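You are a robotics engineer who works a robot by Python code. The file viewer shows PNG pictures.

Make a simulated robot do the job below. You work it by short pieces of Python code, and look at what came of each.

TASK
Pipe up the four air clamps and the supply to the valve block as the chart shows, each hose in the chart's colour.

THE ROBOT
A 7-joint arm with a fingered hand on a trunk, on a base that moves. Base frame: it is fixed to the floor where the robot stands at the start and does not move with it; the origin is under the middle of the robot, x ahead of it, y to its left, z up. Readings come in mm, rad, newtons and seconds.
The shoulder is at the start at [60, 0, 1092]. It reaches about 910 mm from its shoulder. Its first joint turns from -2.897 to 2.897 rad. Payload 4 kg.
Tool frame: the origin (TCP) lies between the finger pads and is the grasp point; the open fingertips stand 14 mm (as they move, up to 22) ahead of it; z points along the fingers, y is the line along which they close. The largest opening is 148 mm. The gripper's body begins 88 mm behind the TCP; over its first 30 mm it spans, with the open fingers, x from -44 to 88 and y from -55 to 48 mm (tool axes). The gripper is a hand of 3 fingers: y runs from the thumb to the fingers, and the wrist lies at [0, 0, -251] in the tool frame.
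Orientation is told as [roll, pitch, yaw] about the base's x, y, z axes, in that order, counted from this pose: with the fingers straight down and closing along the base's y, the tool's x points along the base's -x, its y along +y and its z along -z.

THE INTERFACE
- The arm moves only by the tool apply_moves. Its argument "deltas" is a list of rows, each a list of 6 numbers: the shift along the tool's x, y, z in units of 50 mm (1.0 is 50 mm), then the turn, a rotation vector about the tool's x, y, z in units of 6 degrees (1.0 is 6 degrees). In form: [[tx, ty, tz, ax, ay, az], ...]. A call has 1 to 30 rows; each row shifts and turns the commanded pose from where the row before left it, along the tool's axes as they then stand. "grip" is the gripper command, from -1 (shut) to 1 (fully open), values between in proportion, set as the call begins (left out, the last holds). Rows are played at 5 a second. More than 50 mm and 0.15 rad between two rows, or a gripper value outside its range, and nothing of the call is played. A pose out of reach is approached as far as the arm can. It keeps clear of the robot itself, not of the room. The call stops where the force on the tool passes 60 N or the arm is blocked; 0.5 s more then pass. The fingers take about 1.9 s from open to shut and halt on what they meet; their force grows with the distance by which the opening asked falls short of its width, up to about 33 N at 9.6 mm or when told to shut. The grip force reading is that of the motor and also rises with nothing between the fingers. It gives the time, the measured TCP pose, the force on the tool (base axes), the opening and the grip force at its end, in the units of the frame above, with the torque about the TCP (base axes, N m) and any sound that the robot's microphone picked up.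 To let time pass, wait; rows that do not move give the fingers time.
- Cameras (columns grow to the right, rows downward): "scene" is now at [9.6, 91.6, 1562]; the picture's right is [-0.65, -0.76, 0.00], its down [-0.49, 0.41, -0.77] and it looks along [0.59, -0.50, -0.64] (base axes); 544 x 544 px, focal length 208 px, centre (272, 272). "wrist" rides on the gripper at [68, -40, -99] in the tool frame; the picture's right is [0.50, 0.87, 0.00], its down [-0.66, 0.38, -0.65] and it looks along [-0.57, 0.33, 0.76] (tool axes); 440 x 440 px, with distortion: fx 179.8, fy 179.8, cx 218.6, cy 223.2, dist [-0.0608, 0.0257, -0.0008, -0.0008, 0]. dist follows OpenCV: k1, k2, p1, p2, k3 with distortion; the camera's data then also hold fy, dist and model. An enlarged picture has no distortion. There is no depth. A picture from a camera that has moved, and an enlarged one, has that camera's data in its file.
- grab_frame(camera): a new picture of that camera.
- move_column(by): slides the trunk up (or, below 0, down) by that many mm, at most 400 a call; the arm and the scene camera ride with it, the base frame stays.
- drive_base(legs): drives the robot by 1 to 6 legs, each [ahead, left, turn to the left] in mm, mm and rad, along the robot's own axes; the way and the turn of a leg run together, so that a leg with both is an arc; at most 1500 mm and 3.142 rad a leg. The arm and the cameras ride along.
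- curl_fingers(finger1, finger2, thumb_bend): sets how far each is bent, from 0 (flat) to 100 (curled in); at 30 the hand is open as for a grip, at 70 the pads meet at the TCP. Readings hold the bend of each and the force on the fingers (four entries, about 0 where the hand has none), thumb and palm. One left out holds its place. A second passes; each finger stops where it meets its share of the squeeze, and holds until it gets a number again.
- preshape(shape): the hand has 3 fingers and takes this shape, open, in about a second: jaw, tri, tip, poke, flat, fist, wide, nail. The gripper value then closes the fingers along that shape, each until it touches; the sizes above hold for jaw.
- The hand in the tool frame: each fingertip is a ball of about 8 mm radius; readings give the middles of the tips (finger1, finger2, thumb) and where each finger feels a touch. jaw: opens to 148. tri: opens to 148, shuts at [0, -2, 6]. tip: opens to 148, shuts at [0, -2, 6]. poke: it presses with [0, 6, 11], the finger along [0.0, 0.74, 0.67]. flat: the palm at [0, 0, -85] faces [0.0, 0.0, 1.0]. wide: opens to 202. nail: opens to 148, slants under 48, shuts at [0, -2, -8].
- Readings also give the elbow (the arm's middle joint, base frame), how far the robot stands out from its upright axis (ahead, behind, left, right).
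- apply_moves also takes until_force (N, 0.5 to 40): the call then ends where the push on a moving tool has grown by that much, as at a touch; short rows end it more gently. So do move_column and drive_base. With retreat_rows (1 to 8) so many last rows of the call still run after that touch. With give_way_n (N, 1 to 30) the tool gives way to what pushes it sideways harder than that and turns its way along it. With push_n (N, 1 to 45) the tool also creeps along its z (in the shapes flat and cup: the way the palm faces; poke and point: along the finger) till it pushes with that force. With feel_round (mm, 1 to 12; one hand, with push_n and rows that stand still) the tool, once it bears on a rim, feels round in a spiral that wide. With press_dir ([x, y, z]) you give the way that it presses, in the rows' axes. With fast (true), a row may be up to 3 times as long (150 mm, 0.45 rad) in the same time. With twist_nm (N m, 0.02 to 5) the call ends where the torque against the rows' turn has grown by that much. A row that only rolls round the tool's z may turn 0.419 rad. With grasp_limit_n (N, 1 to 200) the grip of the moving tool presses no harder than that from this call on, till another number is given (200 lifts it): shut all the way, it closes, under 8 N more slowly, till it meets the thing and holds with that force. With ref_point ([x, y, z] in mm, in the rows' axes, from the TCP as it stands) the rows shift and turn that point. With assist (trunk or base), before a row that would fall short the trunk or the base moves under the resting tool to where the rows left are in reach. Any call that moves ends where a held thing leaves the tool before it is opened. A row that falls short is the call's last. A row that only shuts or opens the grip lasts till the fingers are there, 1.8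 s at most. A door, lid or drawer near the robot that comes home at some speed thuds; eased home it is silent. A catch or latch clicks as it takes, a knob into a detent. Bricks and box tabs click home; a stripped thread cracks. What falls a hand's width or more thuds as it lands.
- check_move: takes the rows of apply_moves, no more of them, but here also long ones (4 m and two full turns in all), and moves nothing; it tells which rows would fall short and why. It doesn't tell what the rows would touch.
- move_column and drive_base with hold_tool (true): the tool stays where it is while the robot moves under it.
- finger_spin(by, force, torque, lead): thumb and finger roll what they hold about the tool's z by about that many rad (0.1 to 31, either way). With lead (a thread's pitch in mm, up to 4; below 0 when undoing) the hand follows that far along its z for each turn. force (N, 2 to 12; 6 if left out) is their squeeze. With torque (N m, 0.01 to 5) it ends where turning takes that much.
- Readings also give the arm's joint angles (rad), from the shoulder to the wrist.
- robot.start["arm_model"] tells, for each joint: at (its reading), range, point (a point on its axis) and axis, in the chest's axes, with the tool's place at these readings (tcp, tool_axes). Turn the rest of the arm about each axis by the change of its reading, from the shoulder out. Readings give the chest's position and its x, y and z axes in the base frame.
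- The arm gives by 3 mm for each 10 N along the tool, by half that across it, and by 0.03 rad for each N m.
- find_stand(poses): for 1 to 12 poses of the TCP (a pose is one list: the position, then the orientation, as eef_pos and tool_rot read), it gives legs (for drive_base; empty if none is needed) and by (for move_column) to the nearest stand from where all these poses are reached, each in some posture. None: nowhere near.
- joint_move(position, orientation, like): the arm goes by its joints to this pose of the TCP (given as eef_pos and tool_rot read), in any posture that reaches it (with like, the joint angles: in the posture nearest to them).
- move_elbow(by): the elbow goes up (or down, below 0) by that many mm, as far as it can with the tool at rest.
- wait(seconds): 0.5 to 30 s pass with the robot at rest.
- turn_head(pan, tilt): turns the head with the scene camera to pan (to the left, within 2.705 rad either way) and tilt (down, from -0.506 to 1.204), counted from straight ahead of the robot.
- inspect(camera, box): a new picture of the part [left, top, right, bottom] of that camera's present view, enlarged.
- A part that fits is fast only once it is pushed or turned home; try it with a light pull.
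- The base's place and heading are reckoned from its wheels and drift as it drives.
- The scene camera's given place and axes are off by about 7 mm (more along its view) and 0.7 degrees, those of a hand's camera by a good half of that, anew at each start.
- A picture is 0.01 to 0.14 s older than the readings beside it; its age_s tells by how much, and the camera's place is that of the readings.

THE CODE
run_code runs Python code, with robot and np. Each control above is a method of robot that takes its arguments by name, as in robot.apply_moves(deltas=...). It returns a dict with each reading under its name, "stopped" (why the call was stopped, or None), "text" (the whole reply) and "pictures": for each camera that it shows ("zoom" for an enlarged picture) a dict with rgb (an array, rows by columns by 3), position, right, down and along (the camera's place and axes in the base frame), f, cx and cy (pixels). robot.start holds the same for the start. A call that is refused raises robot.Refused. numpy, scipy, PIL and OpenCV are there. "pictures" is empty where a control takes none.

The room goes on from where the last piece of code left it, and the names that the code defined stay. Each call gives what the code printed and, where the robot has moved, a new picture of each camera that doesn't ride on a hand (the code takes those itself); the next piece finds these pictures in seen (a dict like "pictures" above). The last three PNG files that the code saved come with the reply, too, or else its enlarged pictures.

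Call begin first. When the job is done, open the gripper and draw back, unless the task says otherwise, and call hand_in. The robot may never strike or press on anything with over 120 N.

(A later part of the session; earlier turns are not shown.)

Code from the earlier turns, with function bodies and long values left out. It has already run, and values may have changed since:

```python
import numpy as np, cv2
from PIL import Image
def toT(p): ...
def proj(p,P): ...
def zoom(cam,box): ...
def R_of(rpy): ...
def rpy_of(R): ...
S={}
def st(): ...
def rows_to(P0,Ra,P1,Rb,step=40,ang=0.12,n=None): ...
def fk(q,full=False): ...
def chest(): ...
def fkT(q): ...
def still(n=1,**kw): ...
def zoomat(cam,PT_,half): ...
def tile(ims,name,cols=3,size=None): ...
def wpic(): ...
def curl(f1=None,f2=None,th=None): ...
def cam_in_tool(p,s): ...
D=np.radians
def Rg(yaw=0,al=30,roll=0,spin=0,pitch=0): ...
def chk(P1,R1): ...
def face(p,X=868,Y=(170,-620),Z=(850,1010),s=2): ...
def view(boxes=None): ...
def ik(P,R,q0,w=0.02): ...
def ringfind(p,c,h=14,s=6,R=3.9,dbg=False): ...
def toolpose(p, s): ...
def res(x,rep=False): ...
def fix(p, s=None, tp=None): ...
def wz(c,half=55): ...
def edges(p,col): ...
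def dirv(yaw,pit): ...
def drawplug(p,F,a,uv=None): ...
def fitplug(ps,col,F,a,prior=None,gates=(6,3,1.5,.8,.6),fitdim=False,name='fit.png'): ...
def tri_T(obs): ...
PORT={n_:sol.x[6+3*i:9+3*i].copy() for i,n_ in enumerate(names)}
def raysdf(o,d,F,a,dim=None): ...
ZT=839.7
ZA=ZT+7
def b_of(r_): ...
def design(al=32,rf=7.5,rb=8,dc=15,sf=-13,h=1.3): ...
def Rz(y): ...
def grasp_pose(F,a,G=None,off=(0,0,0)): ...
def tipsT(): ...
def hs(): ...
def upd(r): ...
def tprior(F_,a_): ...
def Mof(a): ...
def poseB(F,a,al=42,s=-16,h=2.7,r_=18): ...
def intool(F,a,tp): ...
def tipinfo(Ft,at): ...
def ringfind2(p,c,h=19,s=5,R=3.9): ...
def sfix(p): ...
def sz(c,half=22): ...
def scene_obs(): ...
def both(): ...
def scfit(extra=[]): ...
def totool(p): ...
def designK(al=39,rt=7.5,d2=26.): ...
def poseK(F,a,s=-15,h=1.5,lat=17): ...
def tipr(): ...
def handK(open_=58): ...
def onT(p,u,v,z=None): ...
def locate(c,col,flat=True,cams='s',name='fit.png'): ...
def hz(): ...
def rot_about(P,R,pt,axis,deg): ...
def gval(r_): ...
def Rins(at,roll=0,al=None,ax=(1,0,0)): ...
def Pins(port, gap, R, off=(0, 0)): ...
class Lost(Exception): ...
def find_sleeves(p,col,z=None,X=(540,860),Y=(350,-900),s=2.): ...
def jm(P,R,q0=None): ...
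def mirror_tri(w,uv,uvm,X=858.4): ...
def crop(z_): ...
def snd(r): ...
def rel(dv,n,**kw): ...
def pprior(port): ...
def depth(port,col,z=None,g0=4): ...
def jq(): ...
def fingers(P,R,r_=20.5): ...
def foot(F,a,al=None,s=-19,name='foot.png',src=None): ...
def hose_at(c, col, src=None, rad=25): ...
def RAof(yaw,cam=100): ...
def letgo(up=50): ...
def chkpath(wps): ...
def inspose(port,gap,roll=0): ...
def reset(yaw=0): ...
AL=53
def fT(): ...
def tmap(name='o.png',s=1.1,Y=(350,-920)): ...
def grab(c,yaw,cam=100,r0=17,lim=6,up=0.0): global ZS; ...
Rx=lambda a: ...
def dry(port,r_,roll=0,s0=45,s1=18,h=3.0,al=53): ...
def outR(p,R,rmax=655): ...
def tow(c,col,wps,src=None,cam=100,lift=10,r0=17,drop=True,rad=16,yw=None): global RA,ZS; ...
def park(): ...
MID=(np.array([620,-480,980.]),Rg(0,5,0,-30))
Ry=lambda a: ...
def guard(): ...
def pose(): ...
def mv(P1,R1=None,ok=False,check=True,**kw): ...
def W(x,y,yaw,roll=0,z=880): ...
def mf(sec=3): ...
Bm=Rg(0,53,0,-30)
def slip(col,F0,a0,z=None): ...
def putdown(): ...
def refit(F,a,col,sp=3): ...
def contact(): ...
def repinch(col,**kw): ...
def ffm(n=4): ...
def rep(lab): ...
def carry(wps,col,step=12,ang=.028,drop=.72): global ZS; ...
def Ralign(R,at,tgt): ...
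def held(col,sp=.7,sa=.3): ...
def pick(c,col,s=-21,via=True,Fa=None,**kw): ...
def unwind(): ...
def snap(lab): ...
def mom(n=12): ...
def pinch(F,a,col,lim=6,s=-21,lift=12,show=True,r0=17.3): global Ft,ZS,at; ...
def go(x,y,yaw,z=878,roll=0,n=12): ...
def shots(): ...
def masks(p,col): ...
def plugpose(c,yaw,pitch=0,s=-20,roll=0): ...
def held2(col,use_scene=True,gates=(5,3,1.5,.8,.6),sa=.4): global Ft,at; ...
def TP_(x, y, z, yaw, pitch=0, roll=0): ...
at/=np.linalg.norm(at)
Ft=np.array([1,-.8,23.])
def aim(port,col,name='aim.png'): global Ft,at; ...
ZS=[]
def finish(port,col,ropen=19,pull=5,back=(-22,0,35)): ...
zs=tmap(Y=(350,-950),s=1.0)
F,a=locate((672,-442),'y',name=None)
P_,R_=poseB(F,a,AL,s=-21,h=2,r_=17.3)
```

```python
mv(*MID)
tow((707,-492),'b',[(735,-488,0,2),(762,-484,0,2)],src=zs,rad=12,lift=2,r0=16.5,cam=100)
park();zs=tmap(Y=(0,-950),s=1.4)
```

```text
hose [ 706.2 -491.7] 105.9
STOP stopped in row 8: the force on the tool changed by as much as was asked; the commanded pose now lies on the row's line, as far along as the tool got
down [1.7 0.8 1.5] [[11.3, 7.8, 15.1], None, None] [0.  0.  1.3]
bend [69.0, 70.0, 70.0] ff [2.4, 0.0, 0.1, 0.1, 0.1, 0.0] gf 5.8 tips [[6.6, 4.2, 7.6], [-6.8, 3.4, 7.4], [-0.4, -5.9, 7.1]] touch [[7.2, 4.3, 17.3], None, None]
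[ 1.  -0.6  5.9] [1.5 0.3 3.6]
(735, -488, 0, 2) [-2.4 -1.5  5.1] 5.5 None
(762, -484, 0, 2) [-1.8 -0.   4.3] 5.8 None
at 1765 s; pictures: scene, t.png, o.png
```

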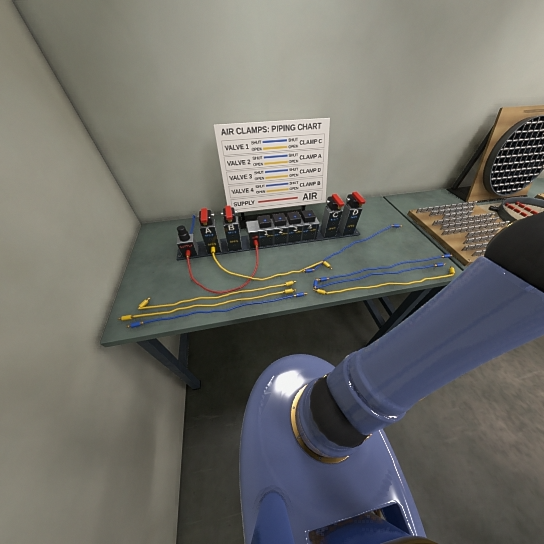

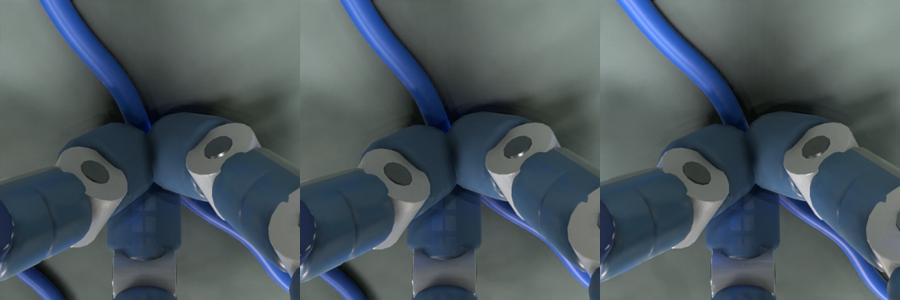

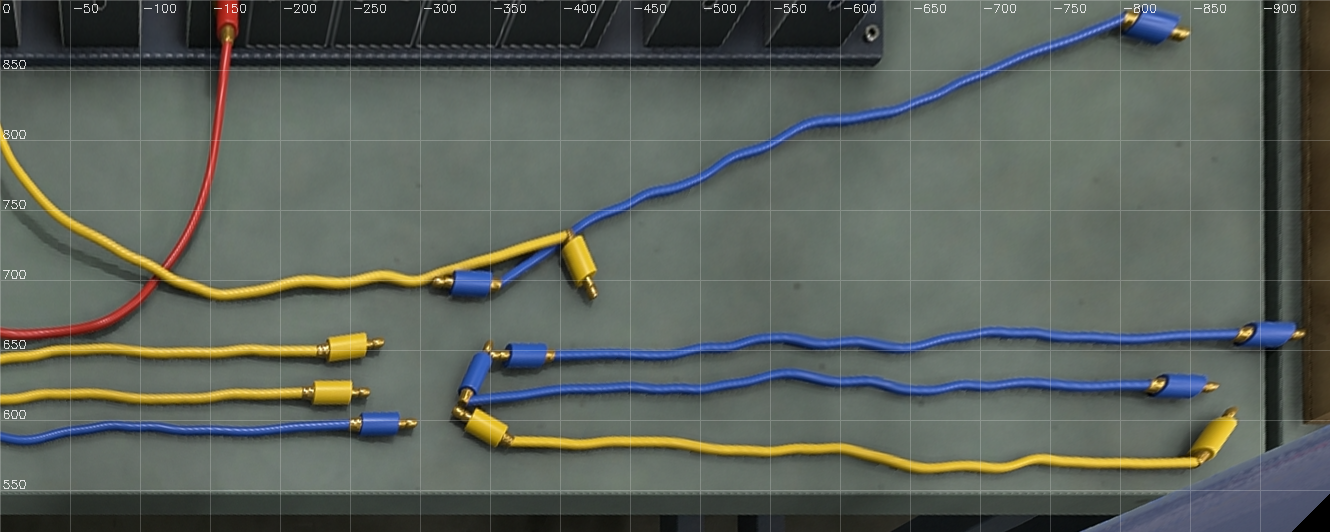

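```python
mv(*MID)
tow((702,-268),'y',[(712,-255,8,45),(735,-232,20,55),(752,-215,30,45),(752,-210,30,15)],src=zs,rad=12,lift=25,r0=16.5,cam=100)
park();zs=tmap(Y=(100,-850),s=1.4)
```

```text
hose [ 702.  -267.9] 97.9
STOP stopped in row 8: the force on the tool changed by as much as was asked; the commanded pose now lies on the row's line, as far along as the tool got
down [-0.2 -1.2 -0.4] [None, [-12.9, 6.6, 15.5], None] [ 0.2 -0.6  0.8]
bend [67.0, 68.0, 70.0] ff [3.5, 1.3, 0.0, 0.0, 0.0, 0.0] gf 6.2 tips [[10.6, 5.7, 8.7], [-9.8, 4.8, 6.3], [-0.2, -10.5, 7.5]] touch [[10.0, 4.3, 16.5], [-9.5, 4.3, 16.9], None]
[0.2 0.2 5.4] [0.5 0.4 0.9]
(712, -255, 8, 45) [-0.4  0.6 -0.3] 6.1 None
(735, -232, 20, 55) [ 0.7  0.1 -0.5] 5.5 None
(752, -215, 30, 45) [0.7 0.3 0.3] 6.1 None
(752, -210, 30, 15) [ 0.1 -0.2 -0.2] 6.1 None
at 1790 s; pictures: scene, t.png, o.png
```

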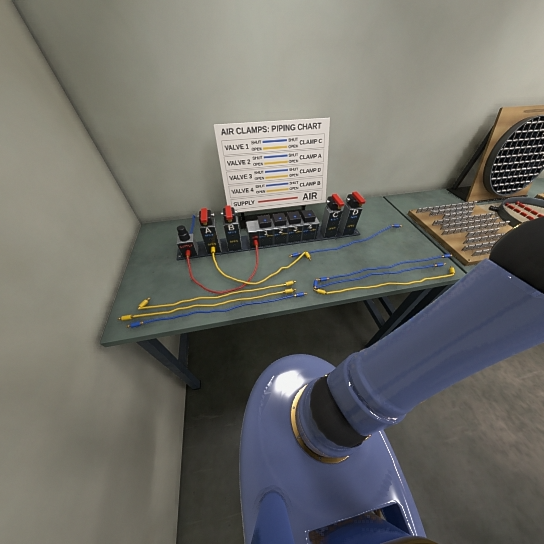

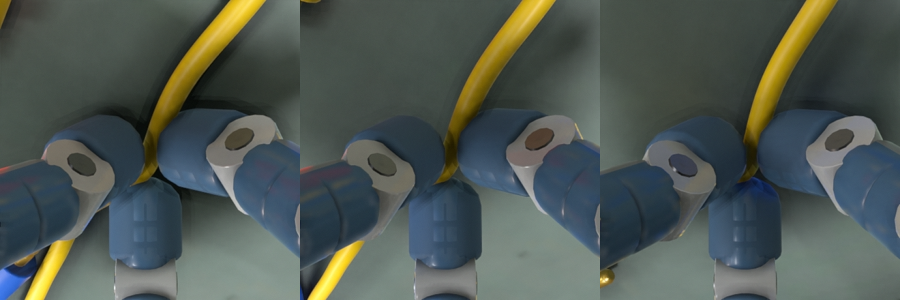

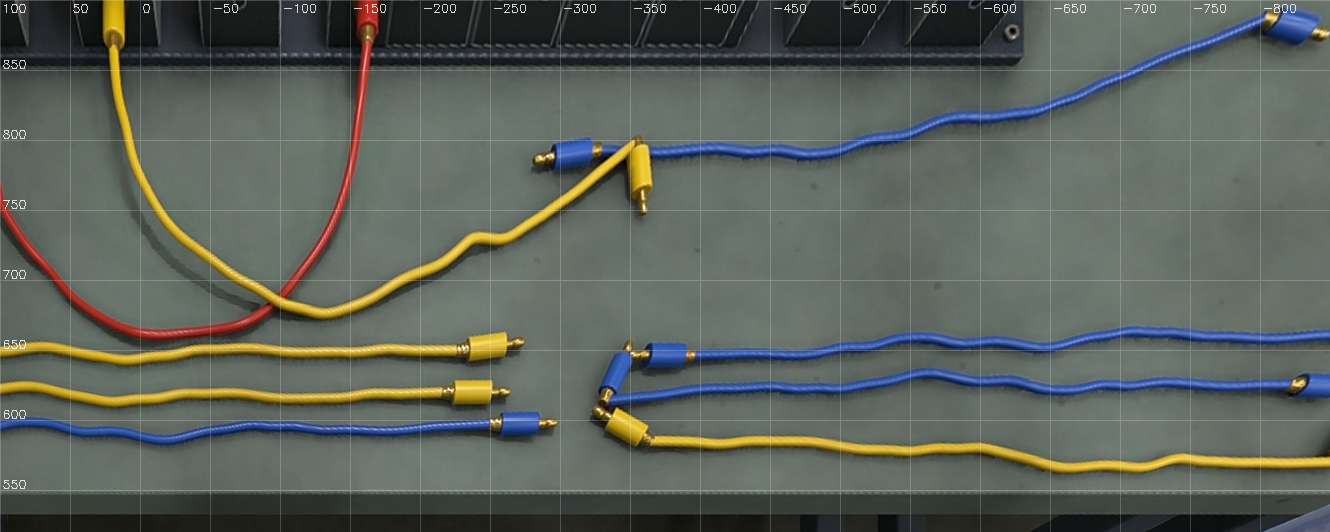

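```python
mv(*MID)
tow((752,-286),'y',[(735,-268,0,8),(715,-245,0,8),(695,-222,0,8),(680,-205,0,6)],src=zs,rad=12,lift=8,r0=16.5,cam=100)
park();zs=tmap(Y=(100,-850),s=1.4)
```

```text
hose [ 747.5 -287.8] 123.4
STOP stopped in row 7: the force on the tool changed by as much as was asked; the commanded pose now lies on the row's line, as far along as the tool got
down [ 1.5 -0.9  0.7] None [ 0.1 -0.5  1.4]
bend [69.0, 70.0, 70.0] ff [0.0, 0.0, 0.0, 0.0, 0.0, 0.0] gf 6.5 tips [[7.3, 3.5, 7.7], [-6.2, 3.5, 7.5], [0.3, -4.3, 6.1]] touch None
[ 0.5 -1.9  4.5] [2.9 0.1 2.8]
(735, -268, 0, 8) [ 0.4  1.1 -0.5] 6.2 None
(715, -245, 0, 8) [ 0.5 -0.5  0.3] 6.1 None
(695, -222, 0, 8) [0.2 0.3 0.1] 6.2 None
(680, -205, 0, 6) [ 0.4 -0.6  0.6] 6.3 None
at 1811 s; pictures: scene, t.png, o.png
```

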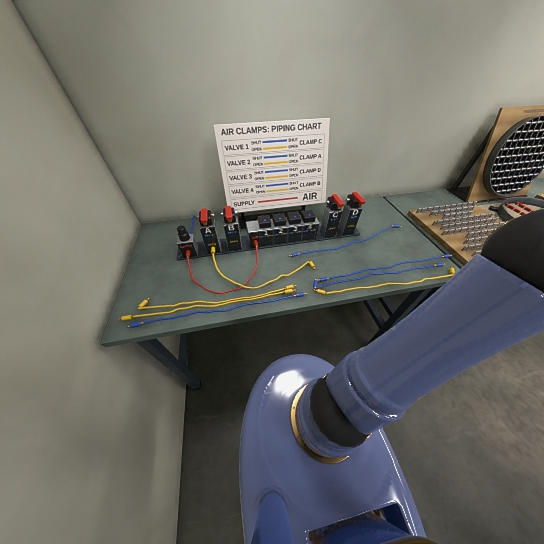

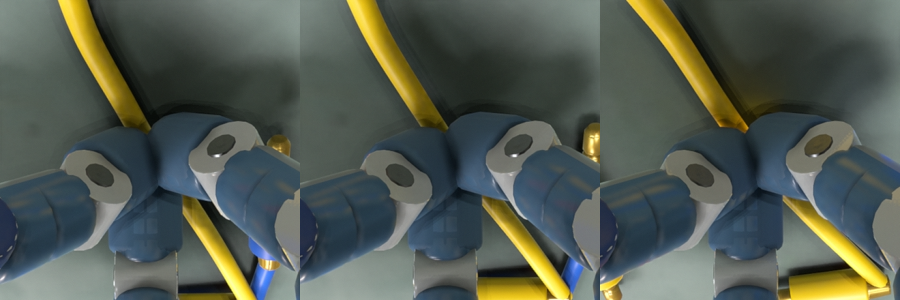

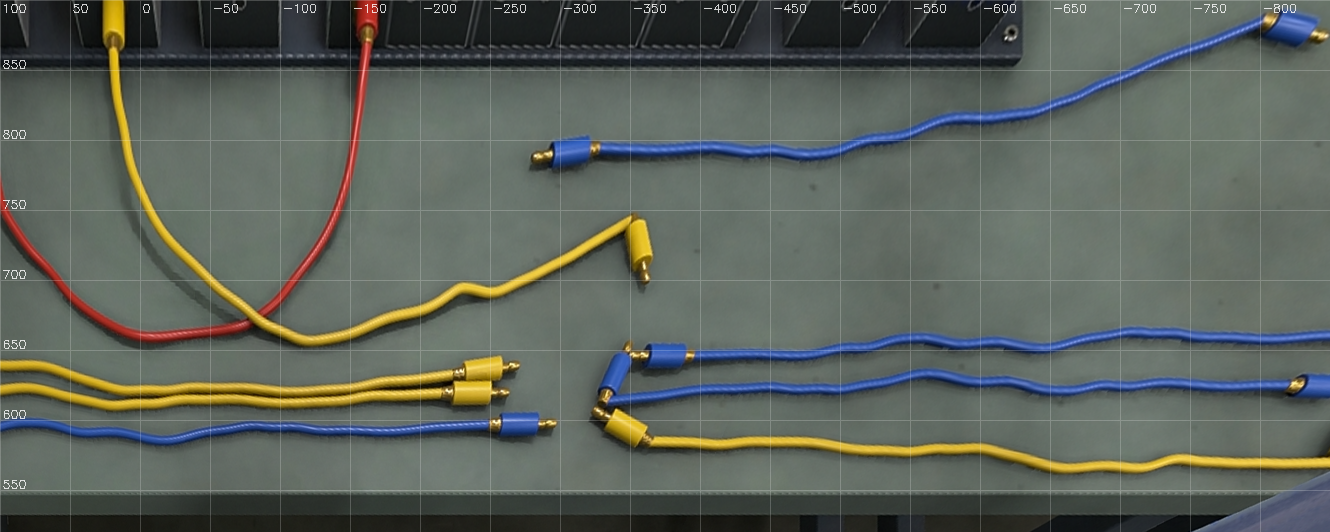

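```python
def swivel(F,a,yaw1,rad=38,cam=100,off=30,up=45,end=27):
    # push a loose plug round its hose joint with the shut fingertips
    global ZS
    J=F-36*a;y0=np.degrees(np.arctan2(a[1],a[0]));d=(yaw1-y0+180)%360-180 if abs(yaw1-y0)>200 else yaw1-y0;sg=np.sign(d)
    RA=RAof(0,cam);pt=lambda an,z:np.r_[J[:2]+rad*np.array([np.cos(D(an)),np.sin(D(an))]),z]
    a0=y0-sg*(off+10);a1=y0+d-sg*end;p0=pt(a0,ZT+17.5);RA=outR(p0,RA,660)
    still(1,grip=gval(8.6),grasp_limit_n=200)
    P=pose()[0]
    if P[2]<900: mv([P[0],P[1],915])
    mv([min(p0[0],800),p0[1],925],RA);mv(p0+[0,0,16],RA);r=mv(p0+[0,0,-5],RA,step=2.5,until_force=2)
    z=pose()[0][2]+1.2;print('down',round(z-ZT,1),r['stopped'] is not None);rel([0,0,1.2],1);ZS=[hz()]
    for an in np.linspace(a0,a1,int(abs(a1-a0)/18)+2)[1:]:
        r=mv(pt(an,z),RA,step=4,until_force=4)
        if r['stopped']: print('stop at',an);break
    ZS.append(hz());e=pose()[0];t=-sg*np.array([-np.sin(D(a1)),np.cos(D(a1)),0])
    mv(e+t*4+[0,0,3],RA,n=2);mv(e+t*4+[0,0,up],RA);ZS.append(hz());tile([z_['rgb'] for z_ in ZS],'t.png',3,300)
F,a=locate((710,-360),'y',name=None);F=F+[1.2,0,0]
mv(*MID);swivel(F,a,-58)
park();zs=tmap(Y=(100,-850),s=1.4)
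```

```text
plug [ 709.  -357.5  846.7] yaw -168.3 pitch 0.0 [138] 0.097
STOP stopped in row 9: the force on the tool changed by as much as was asked; the commanded pose now lies on the row's line, as far along as the tool got
down 18.6 True
at 1836 s; pictures: scene, t.png, o.png
```

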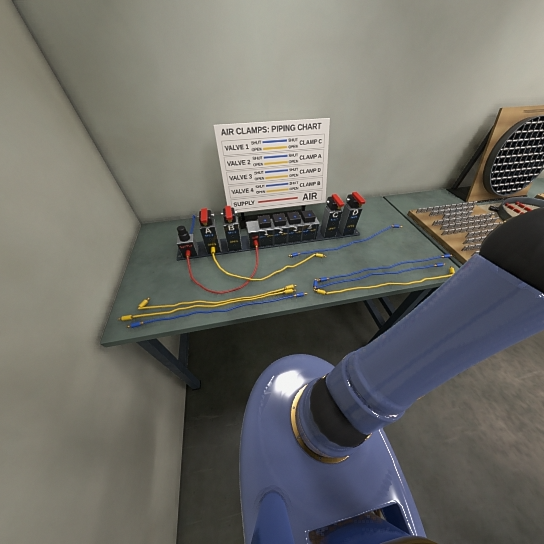

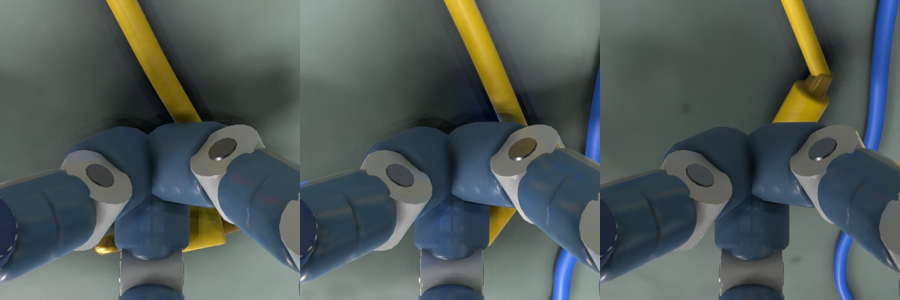

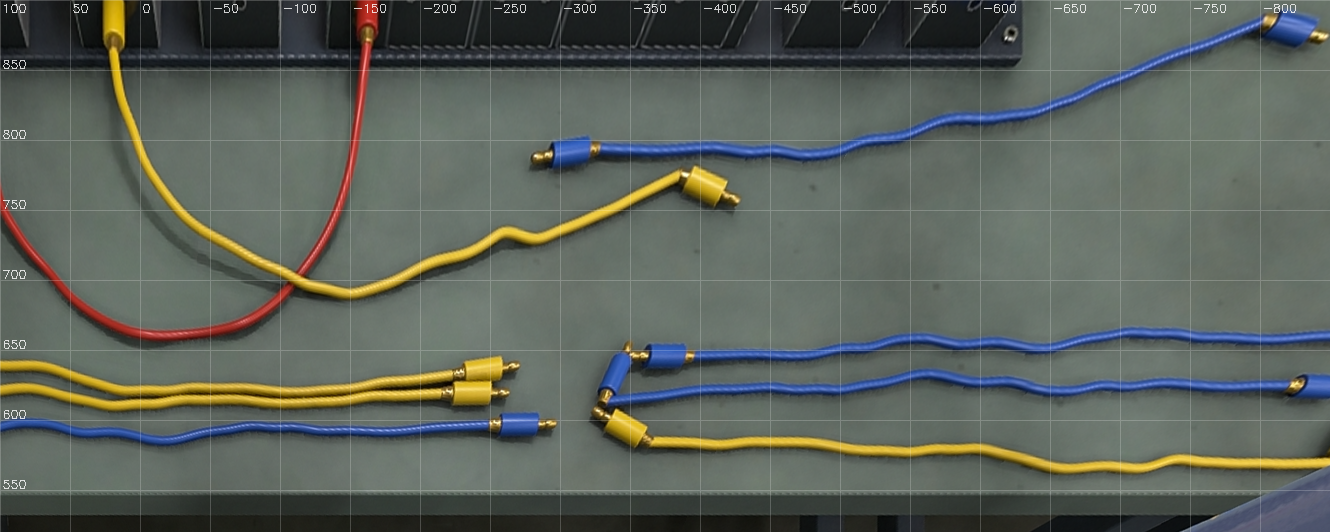

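```python
def yawof(a): return float(np.degrees(np.arctan2(a[1],a[0])))
def RA2(yaw,side,cam):   # side=+1: the single finger stands on the left of the plug
    ks=[k for k in range(-7,8) if (k%2==1)==(side>0)];k=min(ks,key=lambda k:abs(yaw+90+60*k-cam));return Rg(yaw+60*k,0,0,0)
def agrip(F,a,col,side,cam=80,r0=22,lim=8,lift=8):
    global ZS,Ft,at
    yw=yawof(a);RA=RA2(yw,side,cam);n_=np.array([-a[1],a[0],0]);c=F-13.1*a
    PA=c-side*n_*5.0;PA[2]=ZT+15.3
    still(1,grip=gval(r0),grasp_limit_n=200);P=pose()[0]
    if P[2]<900: mv([P[0],P[1],915])
    mv([min(PA[0],790),PA[1],925],RA);mv(PA+[0,0,22],RA)
    F,a,z=refit(F,a,col);ZS=[z];yw=yawof(a);RA=RA2(yw,side,cam);n_=np.array([-a[1],a[0],0]);PA=F-13.1*a-side*n_*5.0;PA[2]=ZT+15.3
    mv(PA+[0,0,15],RA,step=3,until_force=4);e=PA-pose()[0];e[2]=0
    if np.linalg.norm(e)>1: rel(e*.6,1)
    r=rel([0,0,-20],8,until_force=2);dz=(pose()[0]-PA).round(1);print('down',dz,S.get('touch'))
    if not r['stopped'] or dz[2]>3.2: raise Lost('no table touch %s'%dz)
    rel([0,0,.8],1);ZS.append(hz())
    still(1,grip=gval(14),grasp_limit_n=lim);still(2);hs();ZS.append(hz());Ft,at=intool(F,a,pose())
    rel([0,0,lift],3);still(1);hs();ZS.append(hz());tile([z_['rgb'] for z_ in ZS],'t.png',4,300)
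def amove(c,yaw,dz=0,step=10,ang=.06):
    P,R=pose();R1=Rz(D((yaw-yawof(R@at)+180)%360-180))@R;P1=np.r_[c[:2],0]-R1@(Ft-13.1*at);P1[2]=P[2]+dz
    mv(P1,R1,step=step,ang=ang);m=mom(6);print(c,yaw,m['Mz'],m['F'],S['finger forces'])
F,a=locate((765,-412),'y',name=None);F=F+[1.2,0,0]
mv(*MID);agrip(F,a,'y',+1,cam=50)
```

```text
plug [ 758.4 -413.5  846.7] yaw -115.1 pitch -0.0 [189] 0.105
refit [-2.8 -0.4 -0.1] [-0.424 -0.906 -0.002] [209] 0.125
down [ 2.4 -0.9  0.1] [[18.2, 9.1, 15.4], None, None]
bend [65.0, 69.0, 65.0] ff [7.8, 3.3, 0.1, 0.1, 5.7, 0.0] gf 7.7 tips [[14.9, 8.8, 4.8], [-10.8, 4.9, 3.0], [0.1, -14.3, 4.7]] touch [[10.3, 6.7, 6.8], [-5.6, 8.1, 6.2], [3.5, -9.7, 7.3]]
bend [65.0, 69.0, 66.0] ff [5.3, 2.4, 0.1, 0.0, 3.6, 0.1] gf 5.7 tips [[14.0, 9.8, 6.1], [-11.0, 5.2, 3.0], [-0.3, -13.6, 5.2]] touch [[8.9, 7.0, 7.3], [-5.8, 7.2, 6.3], [3.0, -8.6, 6.7]]
at 1849 s; pictures: scene, t.png
```

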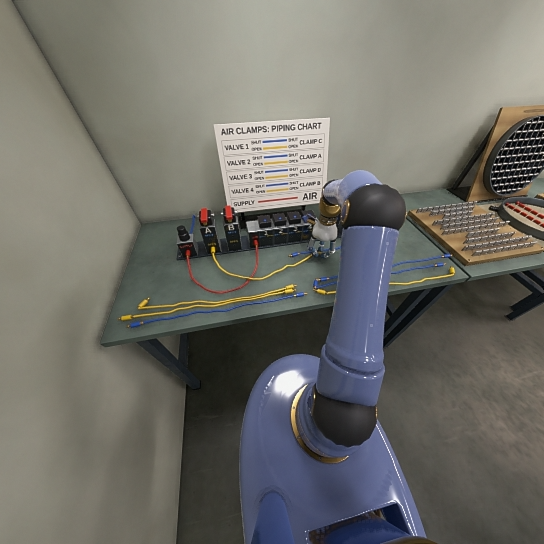

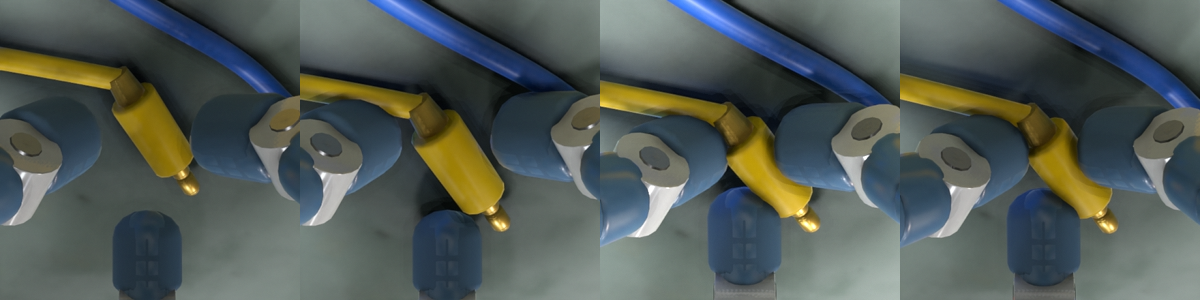

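```python
ZS=[hz()];print(mom(8))
for c,yw in [((756,-398),-100),((750,-395),-85),((745,-392),-70),((742,-390),-55)]:
    amove(c,yw);ZS.append(hz())
tile([z_['rgb'] for z_ in ZS],'t.png',5,280)
```

```text
{'Mz': -1, 'Mp': -4, 'F': [-0.0, 0.1, -0.3], 'ff': 2.9}
(756, -398) -100 -7 [-0.2, -0.3, -0.4] [5.1, 2.5, 0.1, 0.0, 3.5, 0.1]
(750, -395) -85 2 [-0.1, -0.1, 0.1] [5.1, 2.2, 0.0, 0.0, 3.5, 0.1]
(745, -392) -70 10 [0.3, -0.1, -0.3] [6.1, 2.9, 0.1, 0.0, 4.1, 0.0]
(742, -390) -55 5 [0.0, 0.1, -0.0] [6.6, 2.8, 0.1, 0.0, 4.5, 0.1]
at 1865 s; pictures: scene, t.png
```

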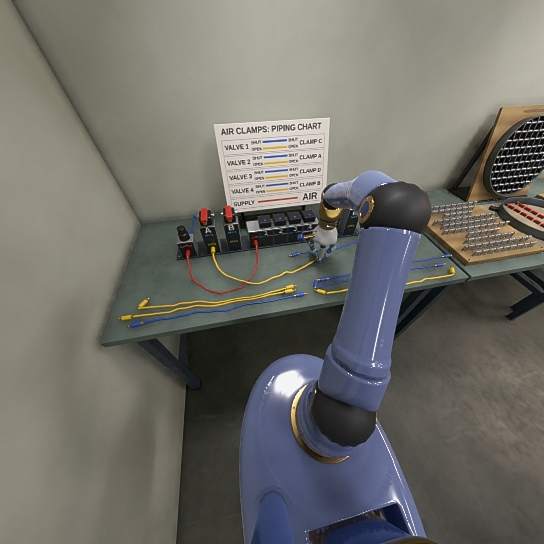

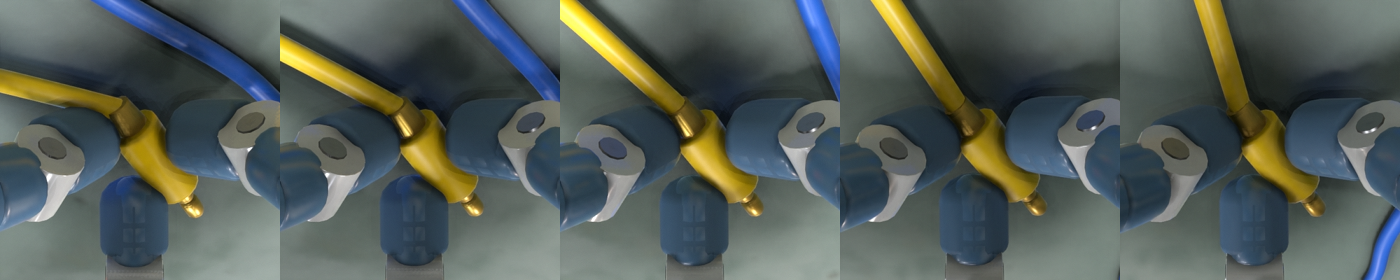

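```python
ZS=[hz()];print(mom(24))
for c,yw in [((748,-385),-35),((752,-380),-15),((754,-375),0)]:
    amove(c,yw);print(mom(24));ZS.append(hz())
tile([z_['rgb'] for z_ in ZS],'t.png',4,330)
Image.fromarray(wpic()['rgb']).resize((660,660)).save('w.png')
```

```text
{'Mz': -13, 'Mp': 2, 'F': [0.0, -0.0, -0.2], 'ff': 3.3}
(748, -385) -35 2 [-0.3, -0.1, -0.2] [5.5, 2.0, 0.0, 0.0, 3.9, 0.0]
{'Mz': 1, 'Mp': -4, 'F': [-0.0, -0.1, -0.3], 'ff': 2.9}
(752, -380) -15 -20 [-0.4, -0.2, -0.7] [5.8, 2.5, 0.0, 0.0, 3.6, 0.0]
{'Mz': 0, 'Mp': -1, 'F': [0.0, -0.2, -0.2], 'ff': 3.0}
(754, -375) 0 8 [-0.2, -0.0, 0.2] [5.6, 2.3, 0.0, 0.0, 3.5, 0.0]
{'Mz': 5, 'Mp': -2, 'F': [0.0, 0.0, -0.2], 'ff': 2.9}
at 1905 s; pictures: scene, t.png, w.png
```

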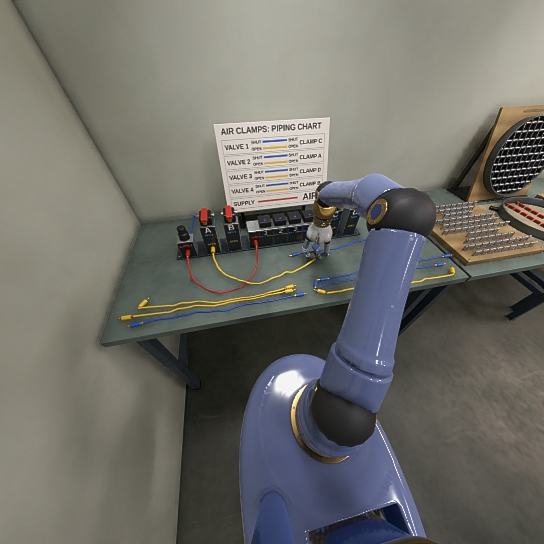

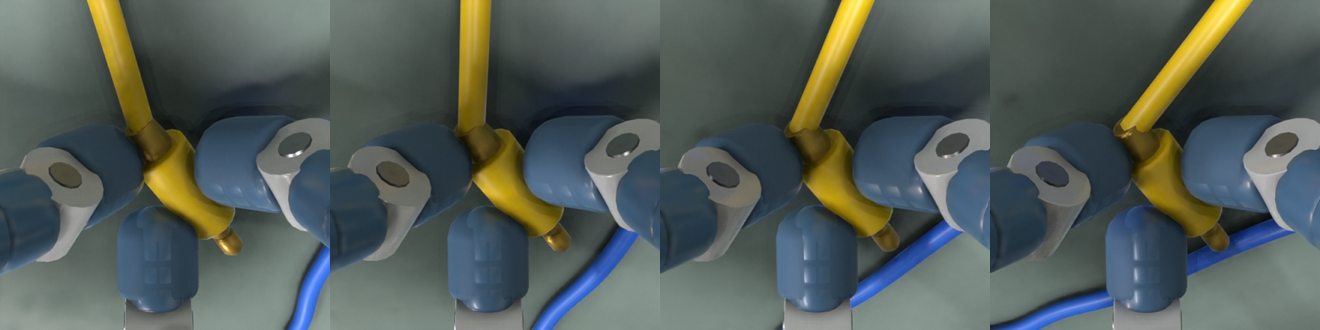

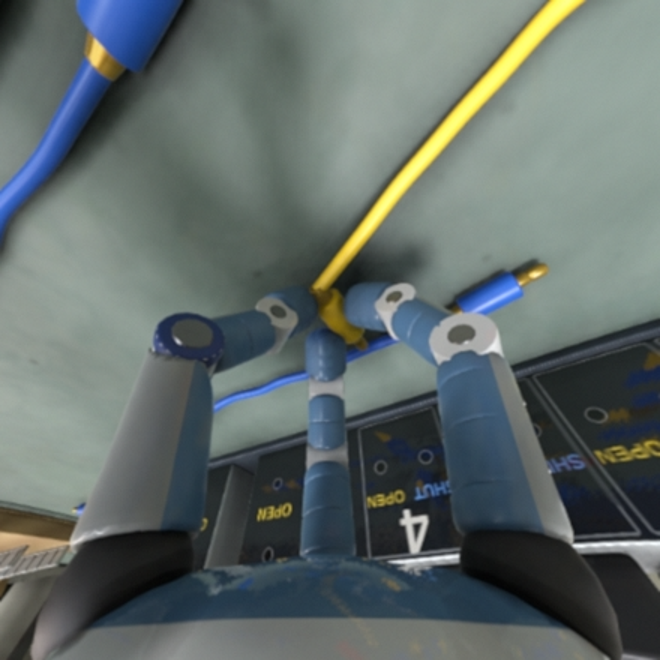

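```python
amove((750,-380),-35);ZS=[hz()]
for i in range(3):
    rel([0,0,10],3);print(pose()[0].round(0),mom(12),S['finger forces']);ZS.append(hz())
tile([z_['rgb'] for z_ in ZS],'t.png',4,330)
```

```text
(750, -380) -35 -5 [-0.1, 0.1, -0.0] [5.5, 2.3, 0.0, 0.0, 3.8, 0.0]
[ 747. -380.  874.] {'Mz': -10, 'Mp': -2, 'F': [0.1, 0.2, -0.4], 'ff': 2.9} [5.4, 2.4, 0.0, 0.0, 3.2, 0.0]
[ 747. -381.  884.] {'Mz': 2, 'Mp': -6, 'F': [-0.2, 0.2, -0.3], 'ff': 2.9} [4.9, 2.1, 0.1, 0.1, 3.2, 0.1]
[ 748. -380.  894.] {'Mz': 3, 'Mp': 2, 'F': [-0.0, -0.3, -0.2], 'ff': 2.7} [5.0, 2.0, 0.0, 0.0, 3.5, 0.0]
at 1924 s; pictures: scene, t.png
```

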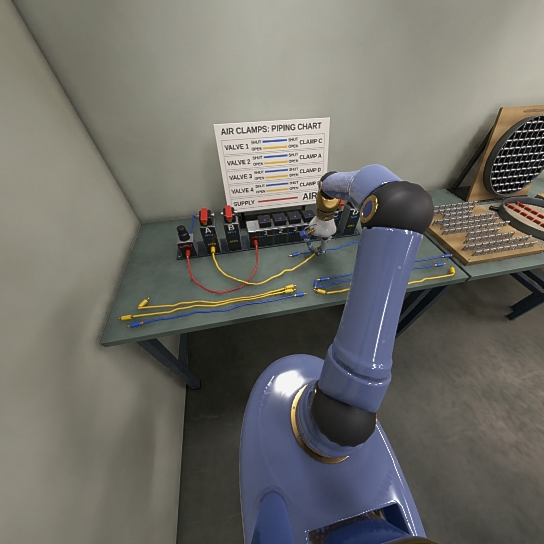

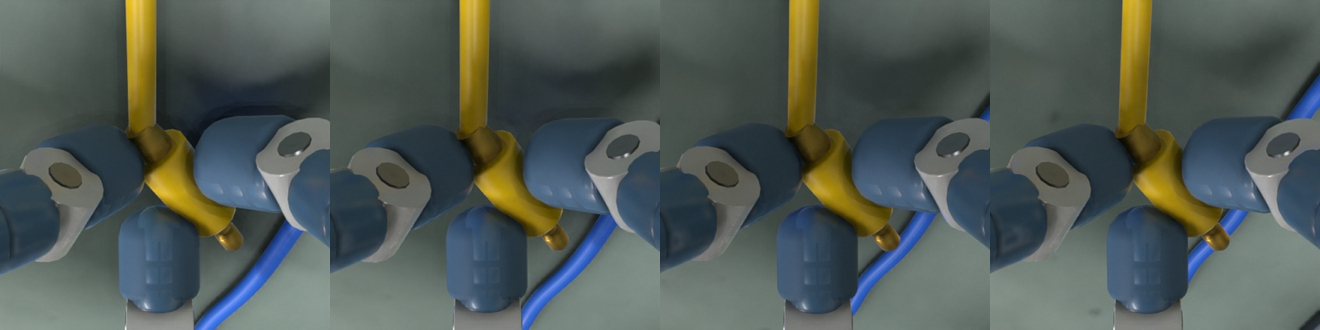

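```python
def adown(r1=21):
    P,R=pose()
    if P[2]>ZT+22: mv([P[0],P[1],ZT+21],R,step=8,until_force=3)
    r=rel([0,0,-9],5,until_force=2);still(1,grip=gval(r1),grasp_limit_n=200);still(1);z=hz();rel([0,0,30],4);return z
amove((742,-388),-45,dz=-20);z=adown();P,R=pose()
Fg=P+R@Ft;Fg[2]=ZA;ag=R@at;ag[2]=0;ag/=np.linalg.norm(ag)
still(1);w=hz();F,a,inf=fitplug([w],'y',Fg,ag,prior=tprior,gates=(5,3,1.5,.8),name=None);print(F.round(1),yawof(a),inf['n'],inf['rms'],(F-Fg).round(1))
tile([z['rgb'],inf['ims'][0]],'t.png',2,440)
```

```text
(742, -388) -45 -2 [0.1, -0.2, 0.0] [4.8, 1.7, 0.0, 0.0, 3.5, 0.0]
[ 755.6 -397.4  846.7] -43.16165293830704 [141] 0.063 [ 3.7 -0.1  0. ]
at 1932 s; pictures: scene, t.png
```

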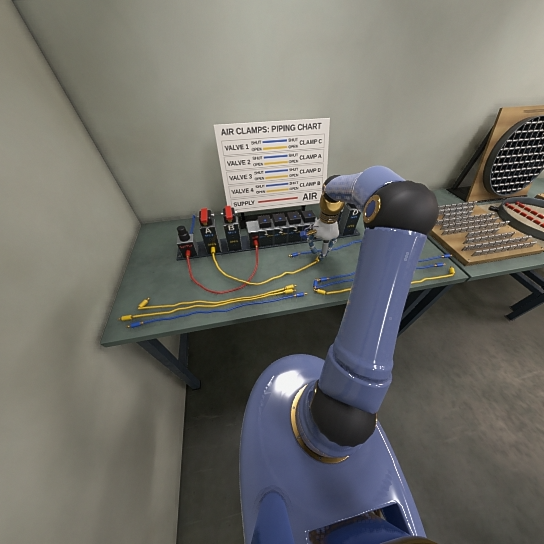

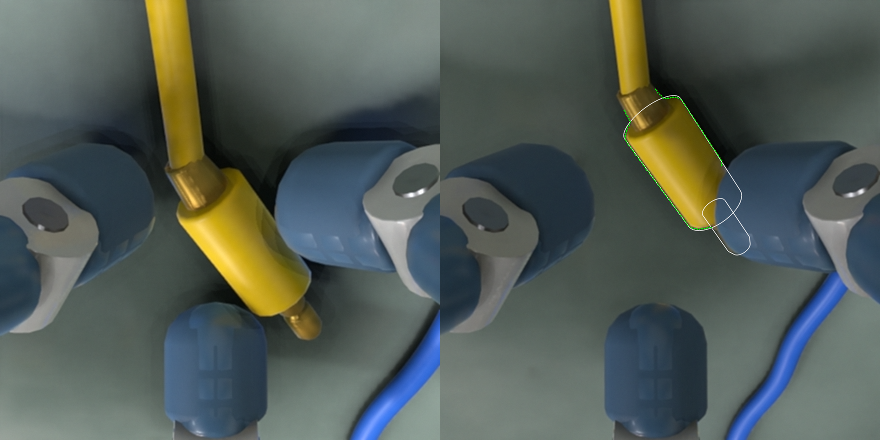

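```python
rel([-10,0,45],3)
F,a=pick(None,'y',via=False,Fa=(F,a))
print(toT(S['elbow']).round(0))
Image.fromarray(wpic()['rgb']).resize((660,660)).save('w.png')
```

```text
refit [-0.9 -1.  -0. ] [ 0.731 -0.682 -0.002] [163] 0.122
down [0.9 0.5 0.3] eased 1 [ 0.3  0.4 -0.4] [0.0, 1.1, 0.0, 0.1, 0.5, 0.0] [None, [-22.5, 6.7, 11.2], [-5.1, -18.7, 15.0]]
closed [0.1, 1.6, 0.1, 0.0, 1.6, 0.1] 2.9 [[-10.3, 0.3, 19.2], [-20.6, -12.7, 3.6], [-20.8, 14.8, 3.6]]
held [0.2, 5.4, 0.0, 0.0, 5.3, 0.1] [72.0, 67.0, 66.0]
[ 1.7  1.7 23.6] [0.523 0.291 0.801] [-0.922, 0.785, -1.189, 2.274, -0.244, -0.215, 2.222]
[ 427.  -52. 1222.]
at 1948 s; pictures: scene, t.png, w.png
```

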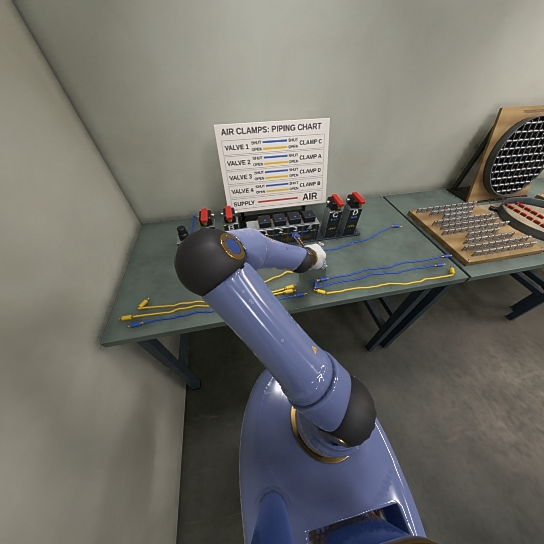

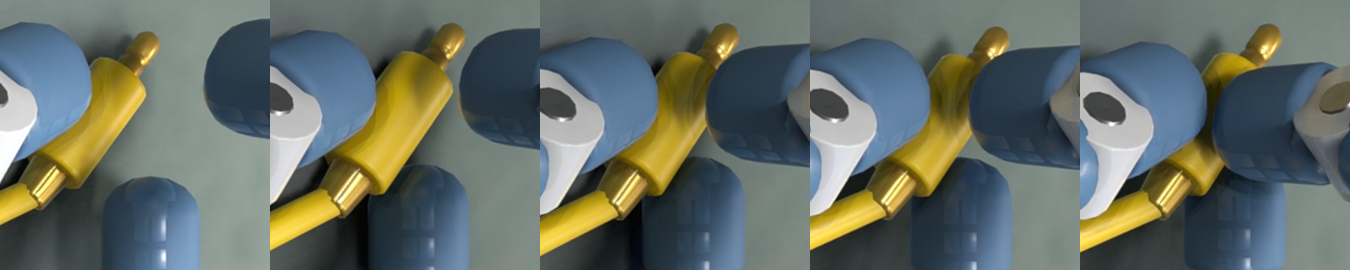

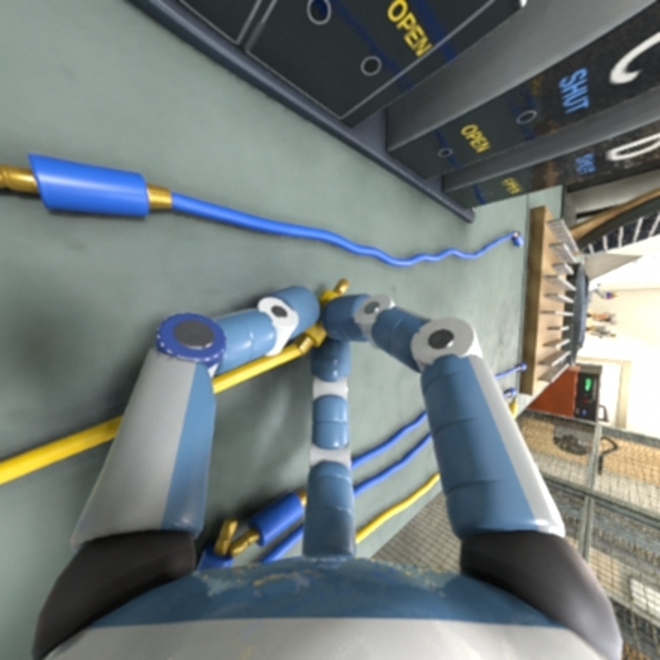

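```python
wps=[W(760,-385,-39,0,872),W(768,-355,-31,0,882),W(780,-325,-21,0,886),W(797,-298,-10,0,886),W(818,-279,0,0,885)]
print(chkpath(wps))
carry(wps,'y');print(toT(S['elbow']).round(0))
```

```text
every row is in reach
[ 744. -370.  883.] 5.25 0.0 [72.0, 67.0, 66.0] [-0.96, 0.744, -1.216, 2.285, -0.286, -0.227, 2.169]
[ 752. -344.  895.] 5.25 0.1 [72.0, 67.0, 66.0] [-0.99, 0.654, -1.218, 2.306, -0.354, -0.271, 2.098]
[ 762. -319.  897.] 5.2 0.1 [72.0, 67.0, 66.0] [-0.942, 0.579, -1.168, 2.32, -0.459, -0.377, 2.025]
[ 778. -293.  900.] 5.25 0.1 [72.0, 67.0, 66.0] [-0.866, 0.546, -1.105, 2.299, -0.627, -0.485, 2.007]
[ 798. -278.  895.] 5.75 0.0 [72.0, 67.0, 66.0] [-0.702, 0.545, -0.986, 2.232, -0.817, -0.606, 2.019]
[ 417. -129. 1270.]
at 1958 s; pictures: scene, t.png
```

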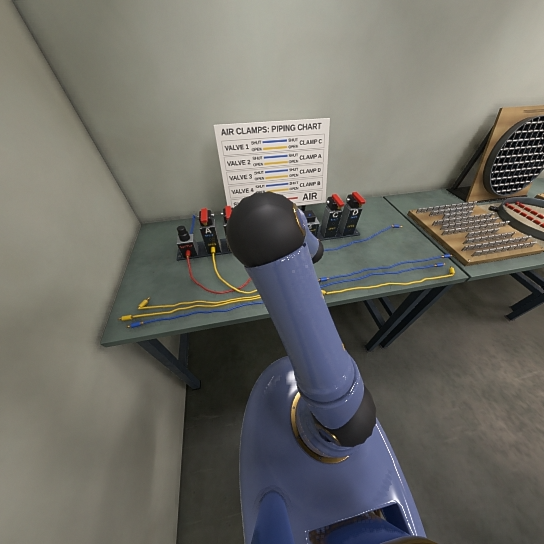

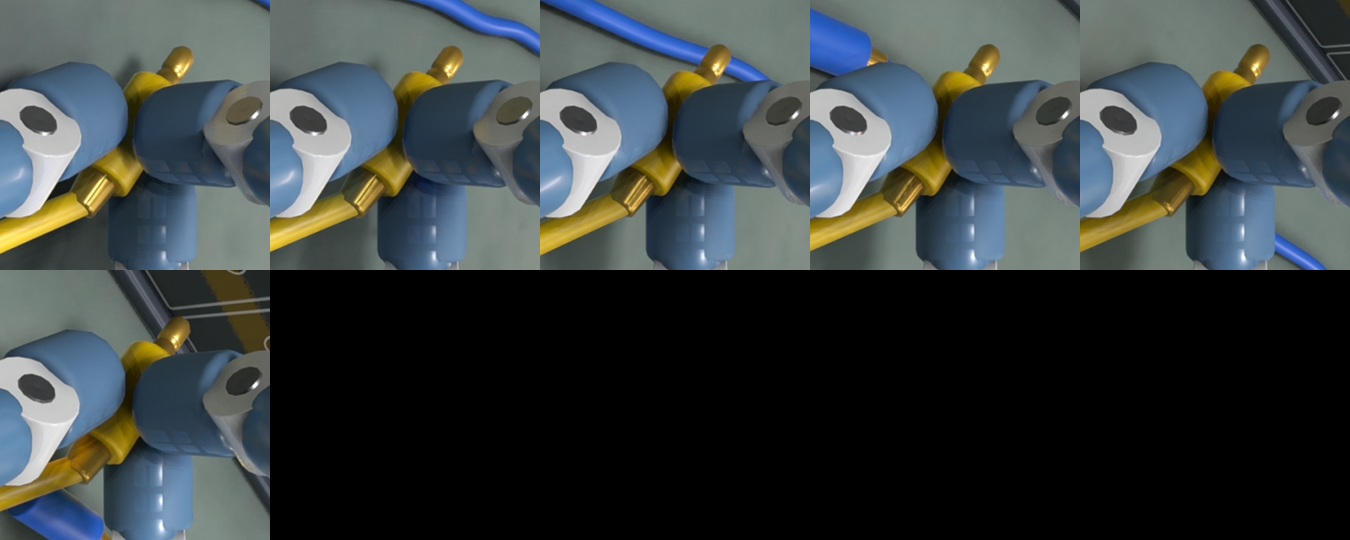

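```python
print(Ft.round(1),(Bm@at).round(3))
ims=held2('y',use_scene=False,gates=(3,1.5,.8,.6),sa=.15);Image.fromarray(ims[0]).resize((600,600)).save('fit.png')
P,R=pose();print((R@at).round(3),(P+R@(Ft+14*at)-PORT['2O']).round(1))
```

```text
[ 1.7  1.7 23.6] [ 1.     0.01  -0.004]
contacts s [-20.8 -20.3] Ft [ 1.4  1.3 24.7] axis [ 1.    -0.007 -0.027] tilt to z 35.5 [100] 0.103
[ 1.    -0.003 -0.024] [-24.9  -0.6  -1.1]
at 1958 s; pictures: fit.png
```

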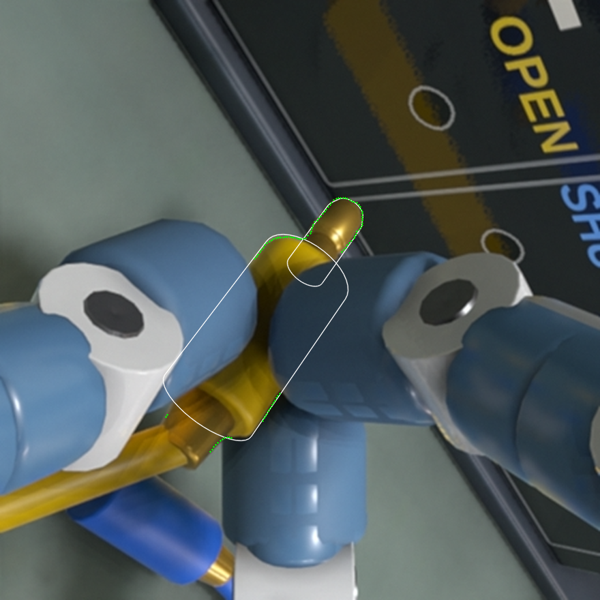

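```python
RI=Ralign(pose()[1],at,[1,0,0])
mv(Pins('2O',12,RI),RI,step=4,ang=.02,until_force=3)
e=Pins('2O',4.5,RI)-pose()[0];rel(e,4,until_force=2.5);still(1)
tip,f=aim('2O','y');print(S['finger forces'],fT())
```

```text
contacts s [-19.4 -19.3] Ft [ 2.2  0.9 23.8] axis [ 0.999 -0.015 -0.033] tilt to z 35.1 [78] 0.105
tip-port [-3.7  1.5  0.1] axis [ 1.    -0.01  -0.012] ring (array([0. , 1.1, 0. ]), 0.86)
[0.0, 5.9, 0.1, 0.0, 5.7, 0.0] [-0.8 -0.8  0.2]
at 1961 s; pictures: scene, aim.png
```

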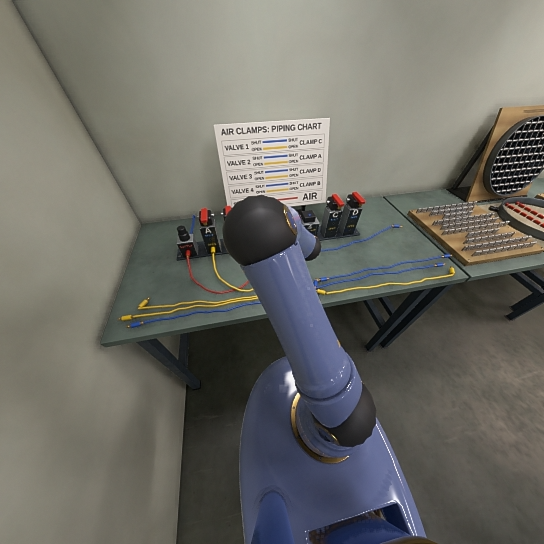

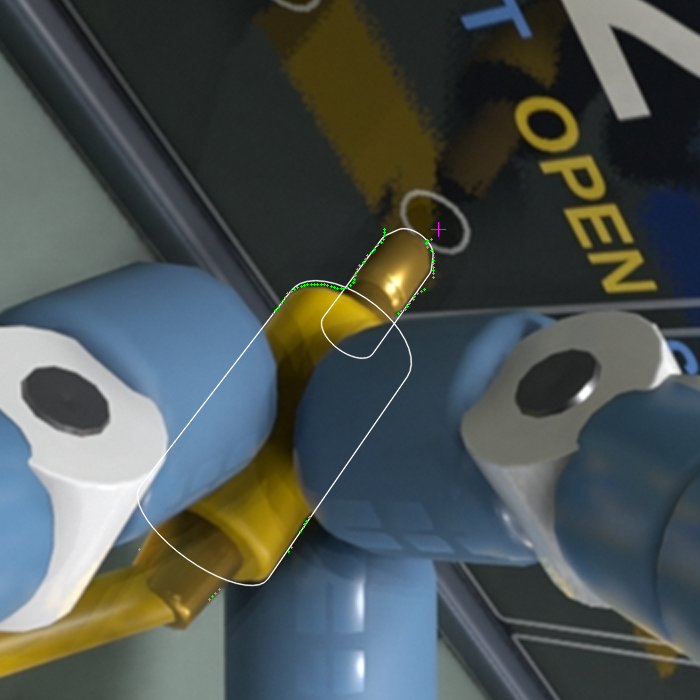

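```python
ZS=[];P0=pose()[0].copy()
for d in [[3,-.3,0],[3,0,0],[3,0,0],[3,0,0]]:
    r=rel(d,3,until_force=2.5);still(1);ZS.append(hz());print((pose()[0]-P0).round(1),fT(),S['finger forces'],r['stopped'] is not None,snd(r))
    if r['stopped'] or S['finger forces'][1]<3.5: break
tile([z_['rgb'][60:380,60:380] for z_ in ZS],'t.png',4,330)
```

```text
[1.6 0.7 1.2] [-0.7  0.3  0.3] [0.1, 5.8, 0.1, 0.0, 5.7, 0.0] False []
[ 4.9 -0.1 -0.3] [-0.7  0.4  0. ] [0.1, 5.7, 0.0, 0.0, 5.4, 0.0] False []
[7.4 0.7 1.5] [-1.4  0.2  0.6] [0.1, 6.1, 0.0, 0.0, 5.3, 0.1] False []
[ 9.3 -0.5  0.3] [-3.4 -0.1  0.8] [0.1, 5.9, 0.0, 0.0, 5.7, 0.0] False []
at 1966 s; pictures: scene, t.png
```

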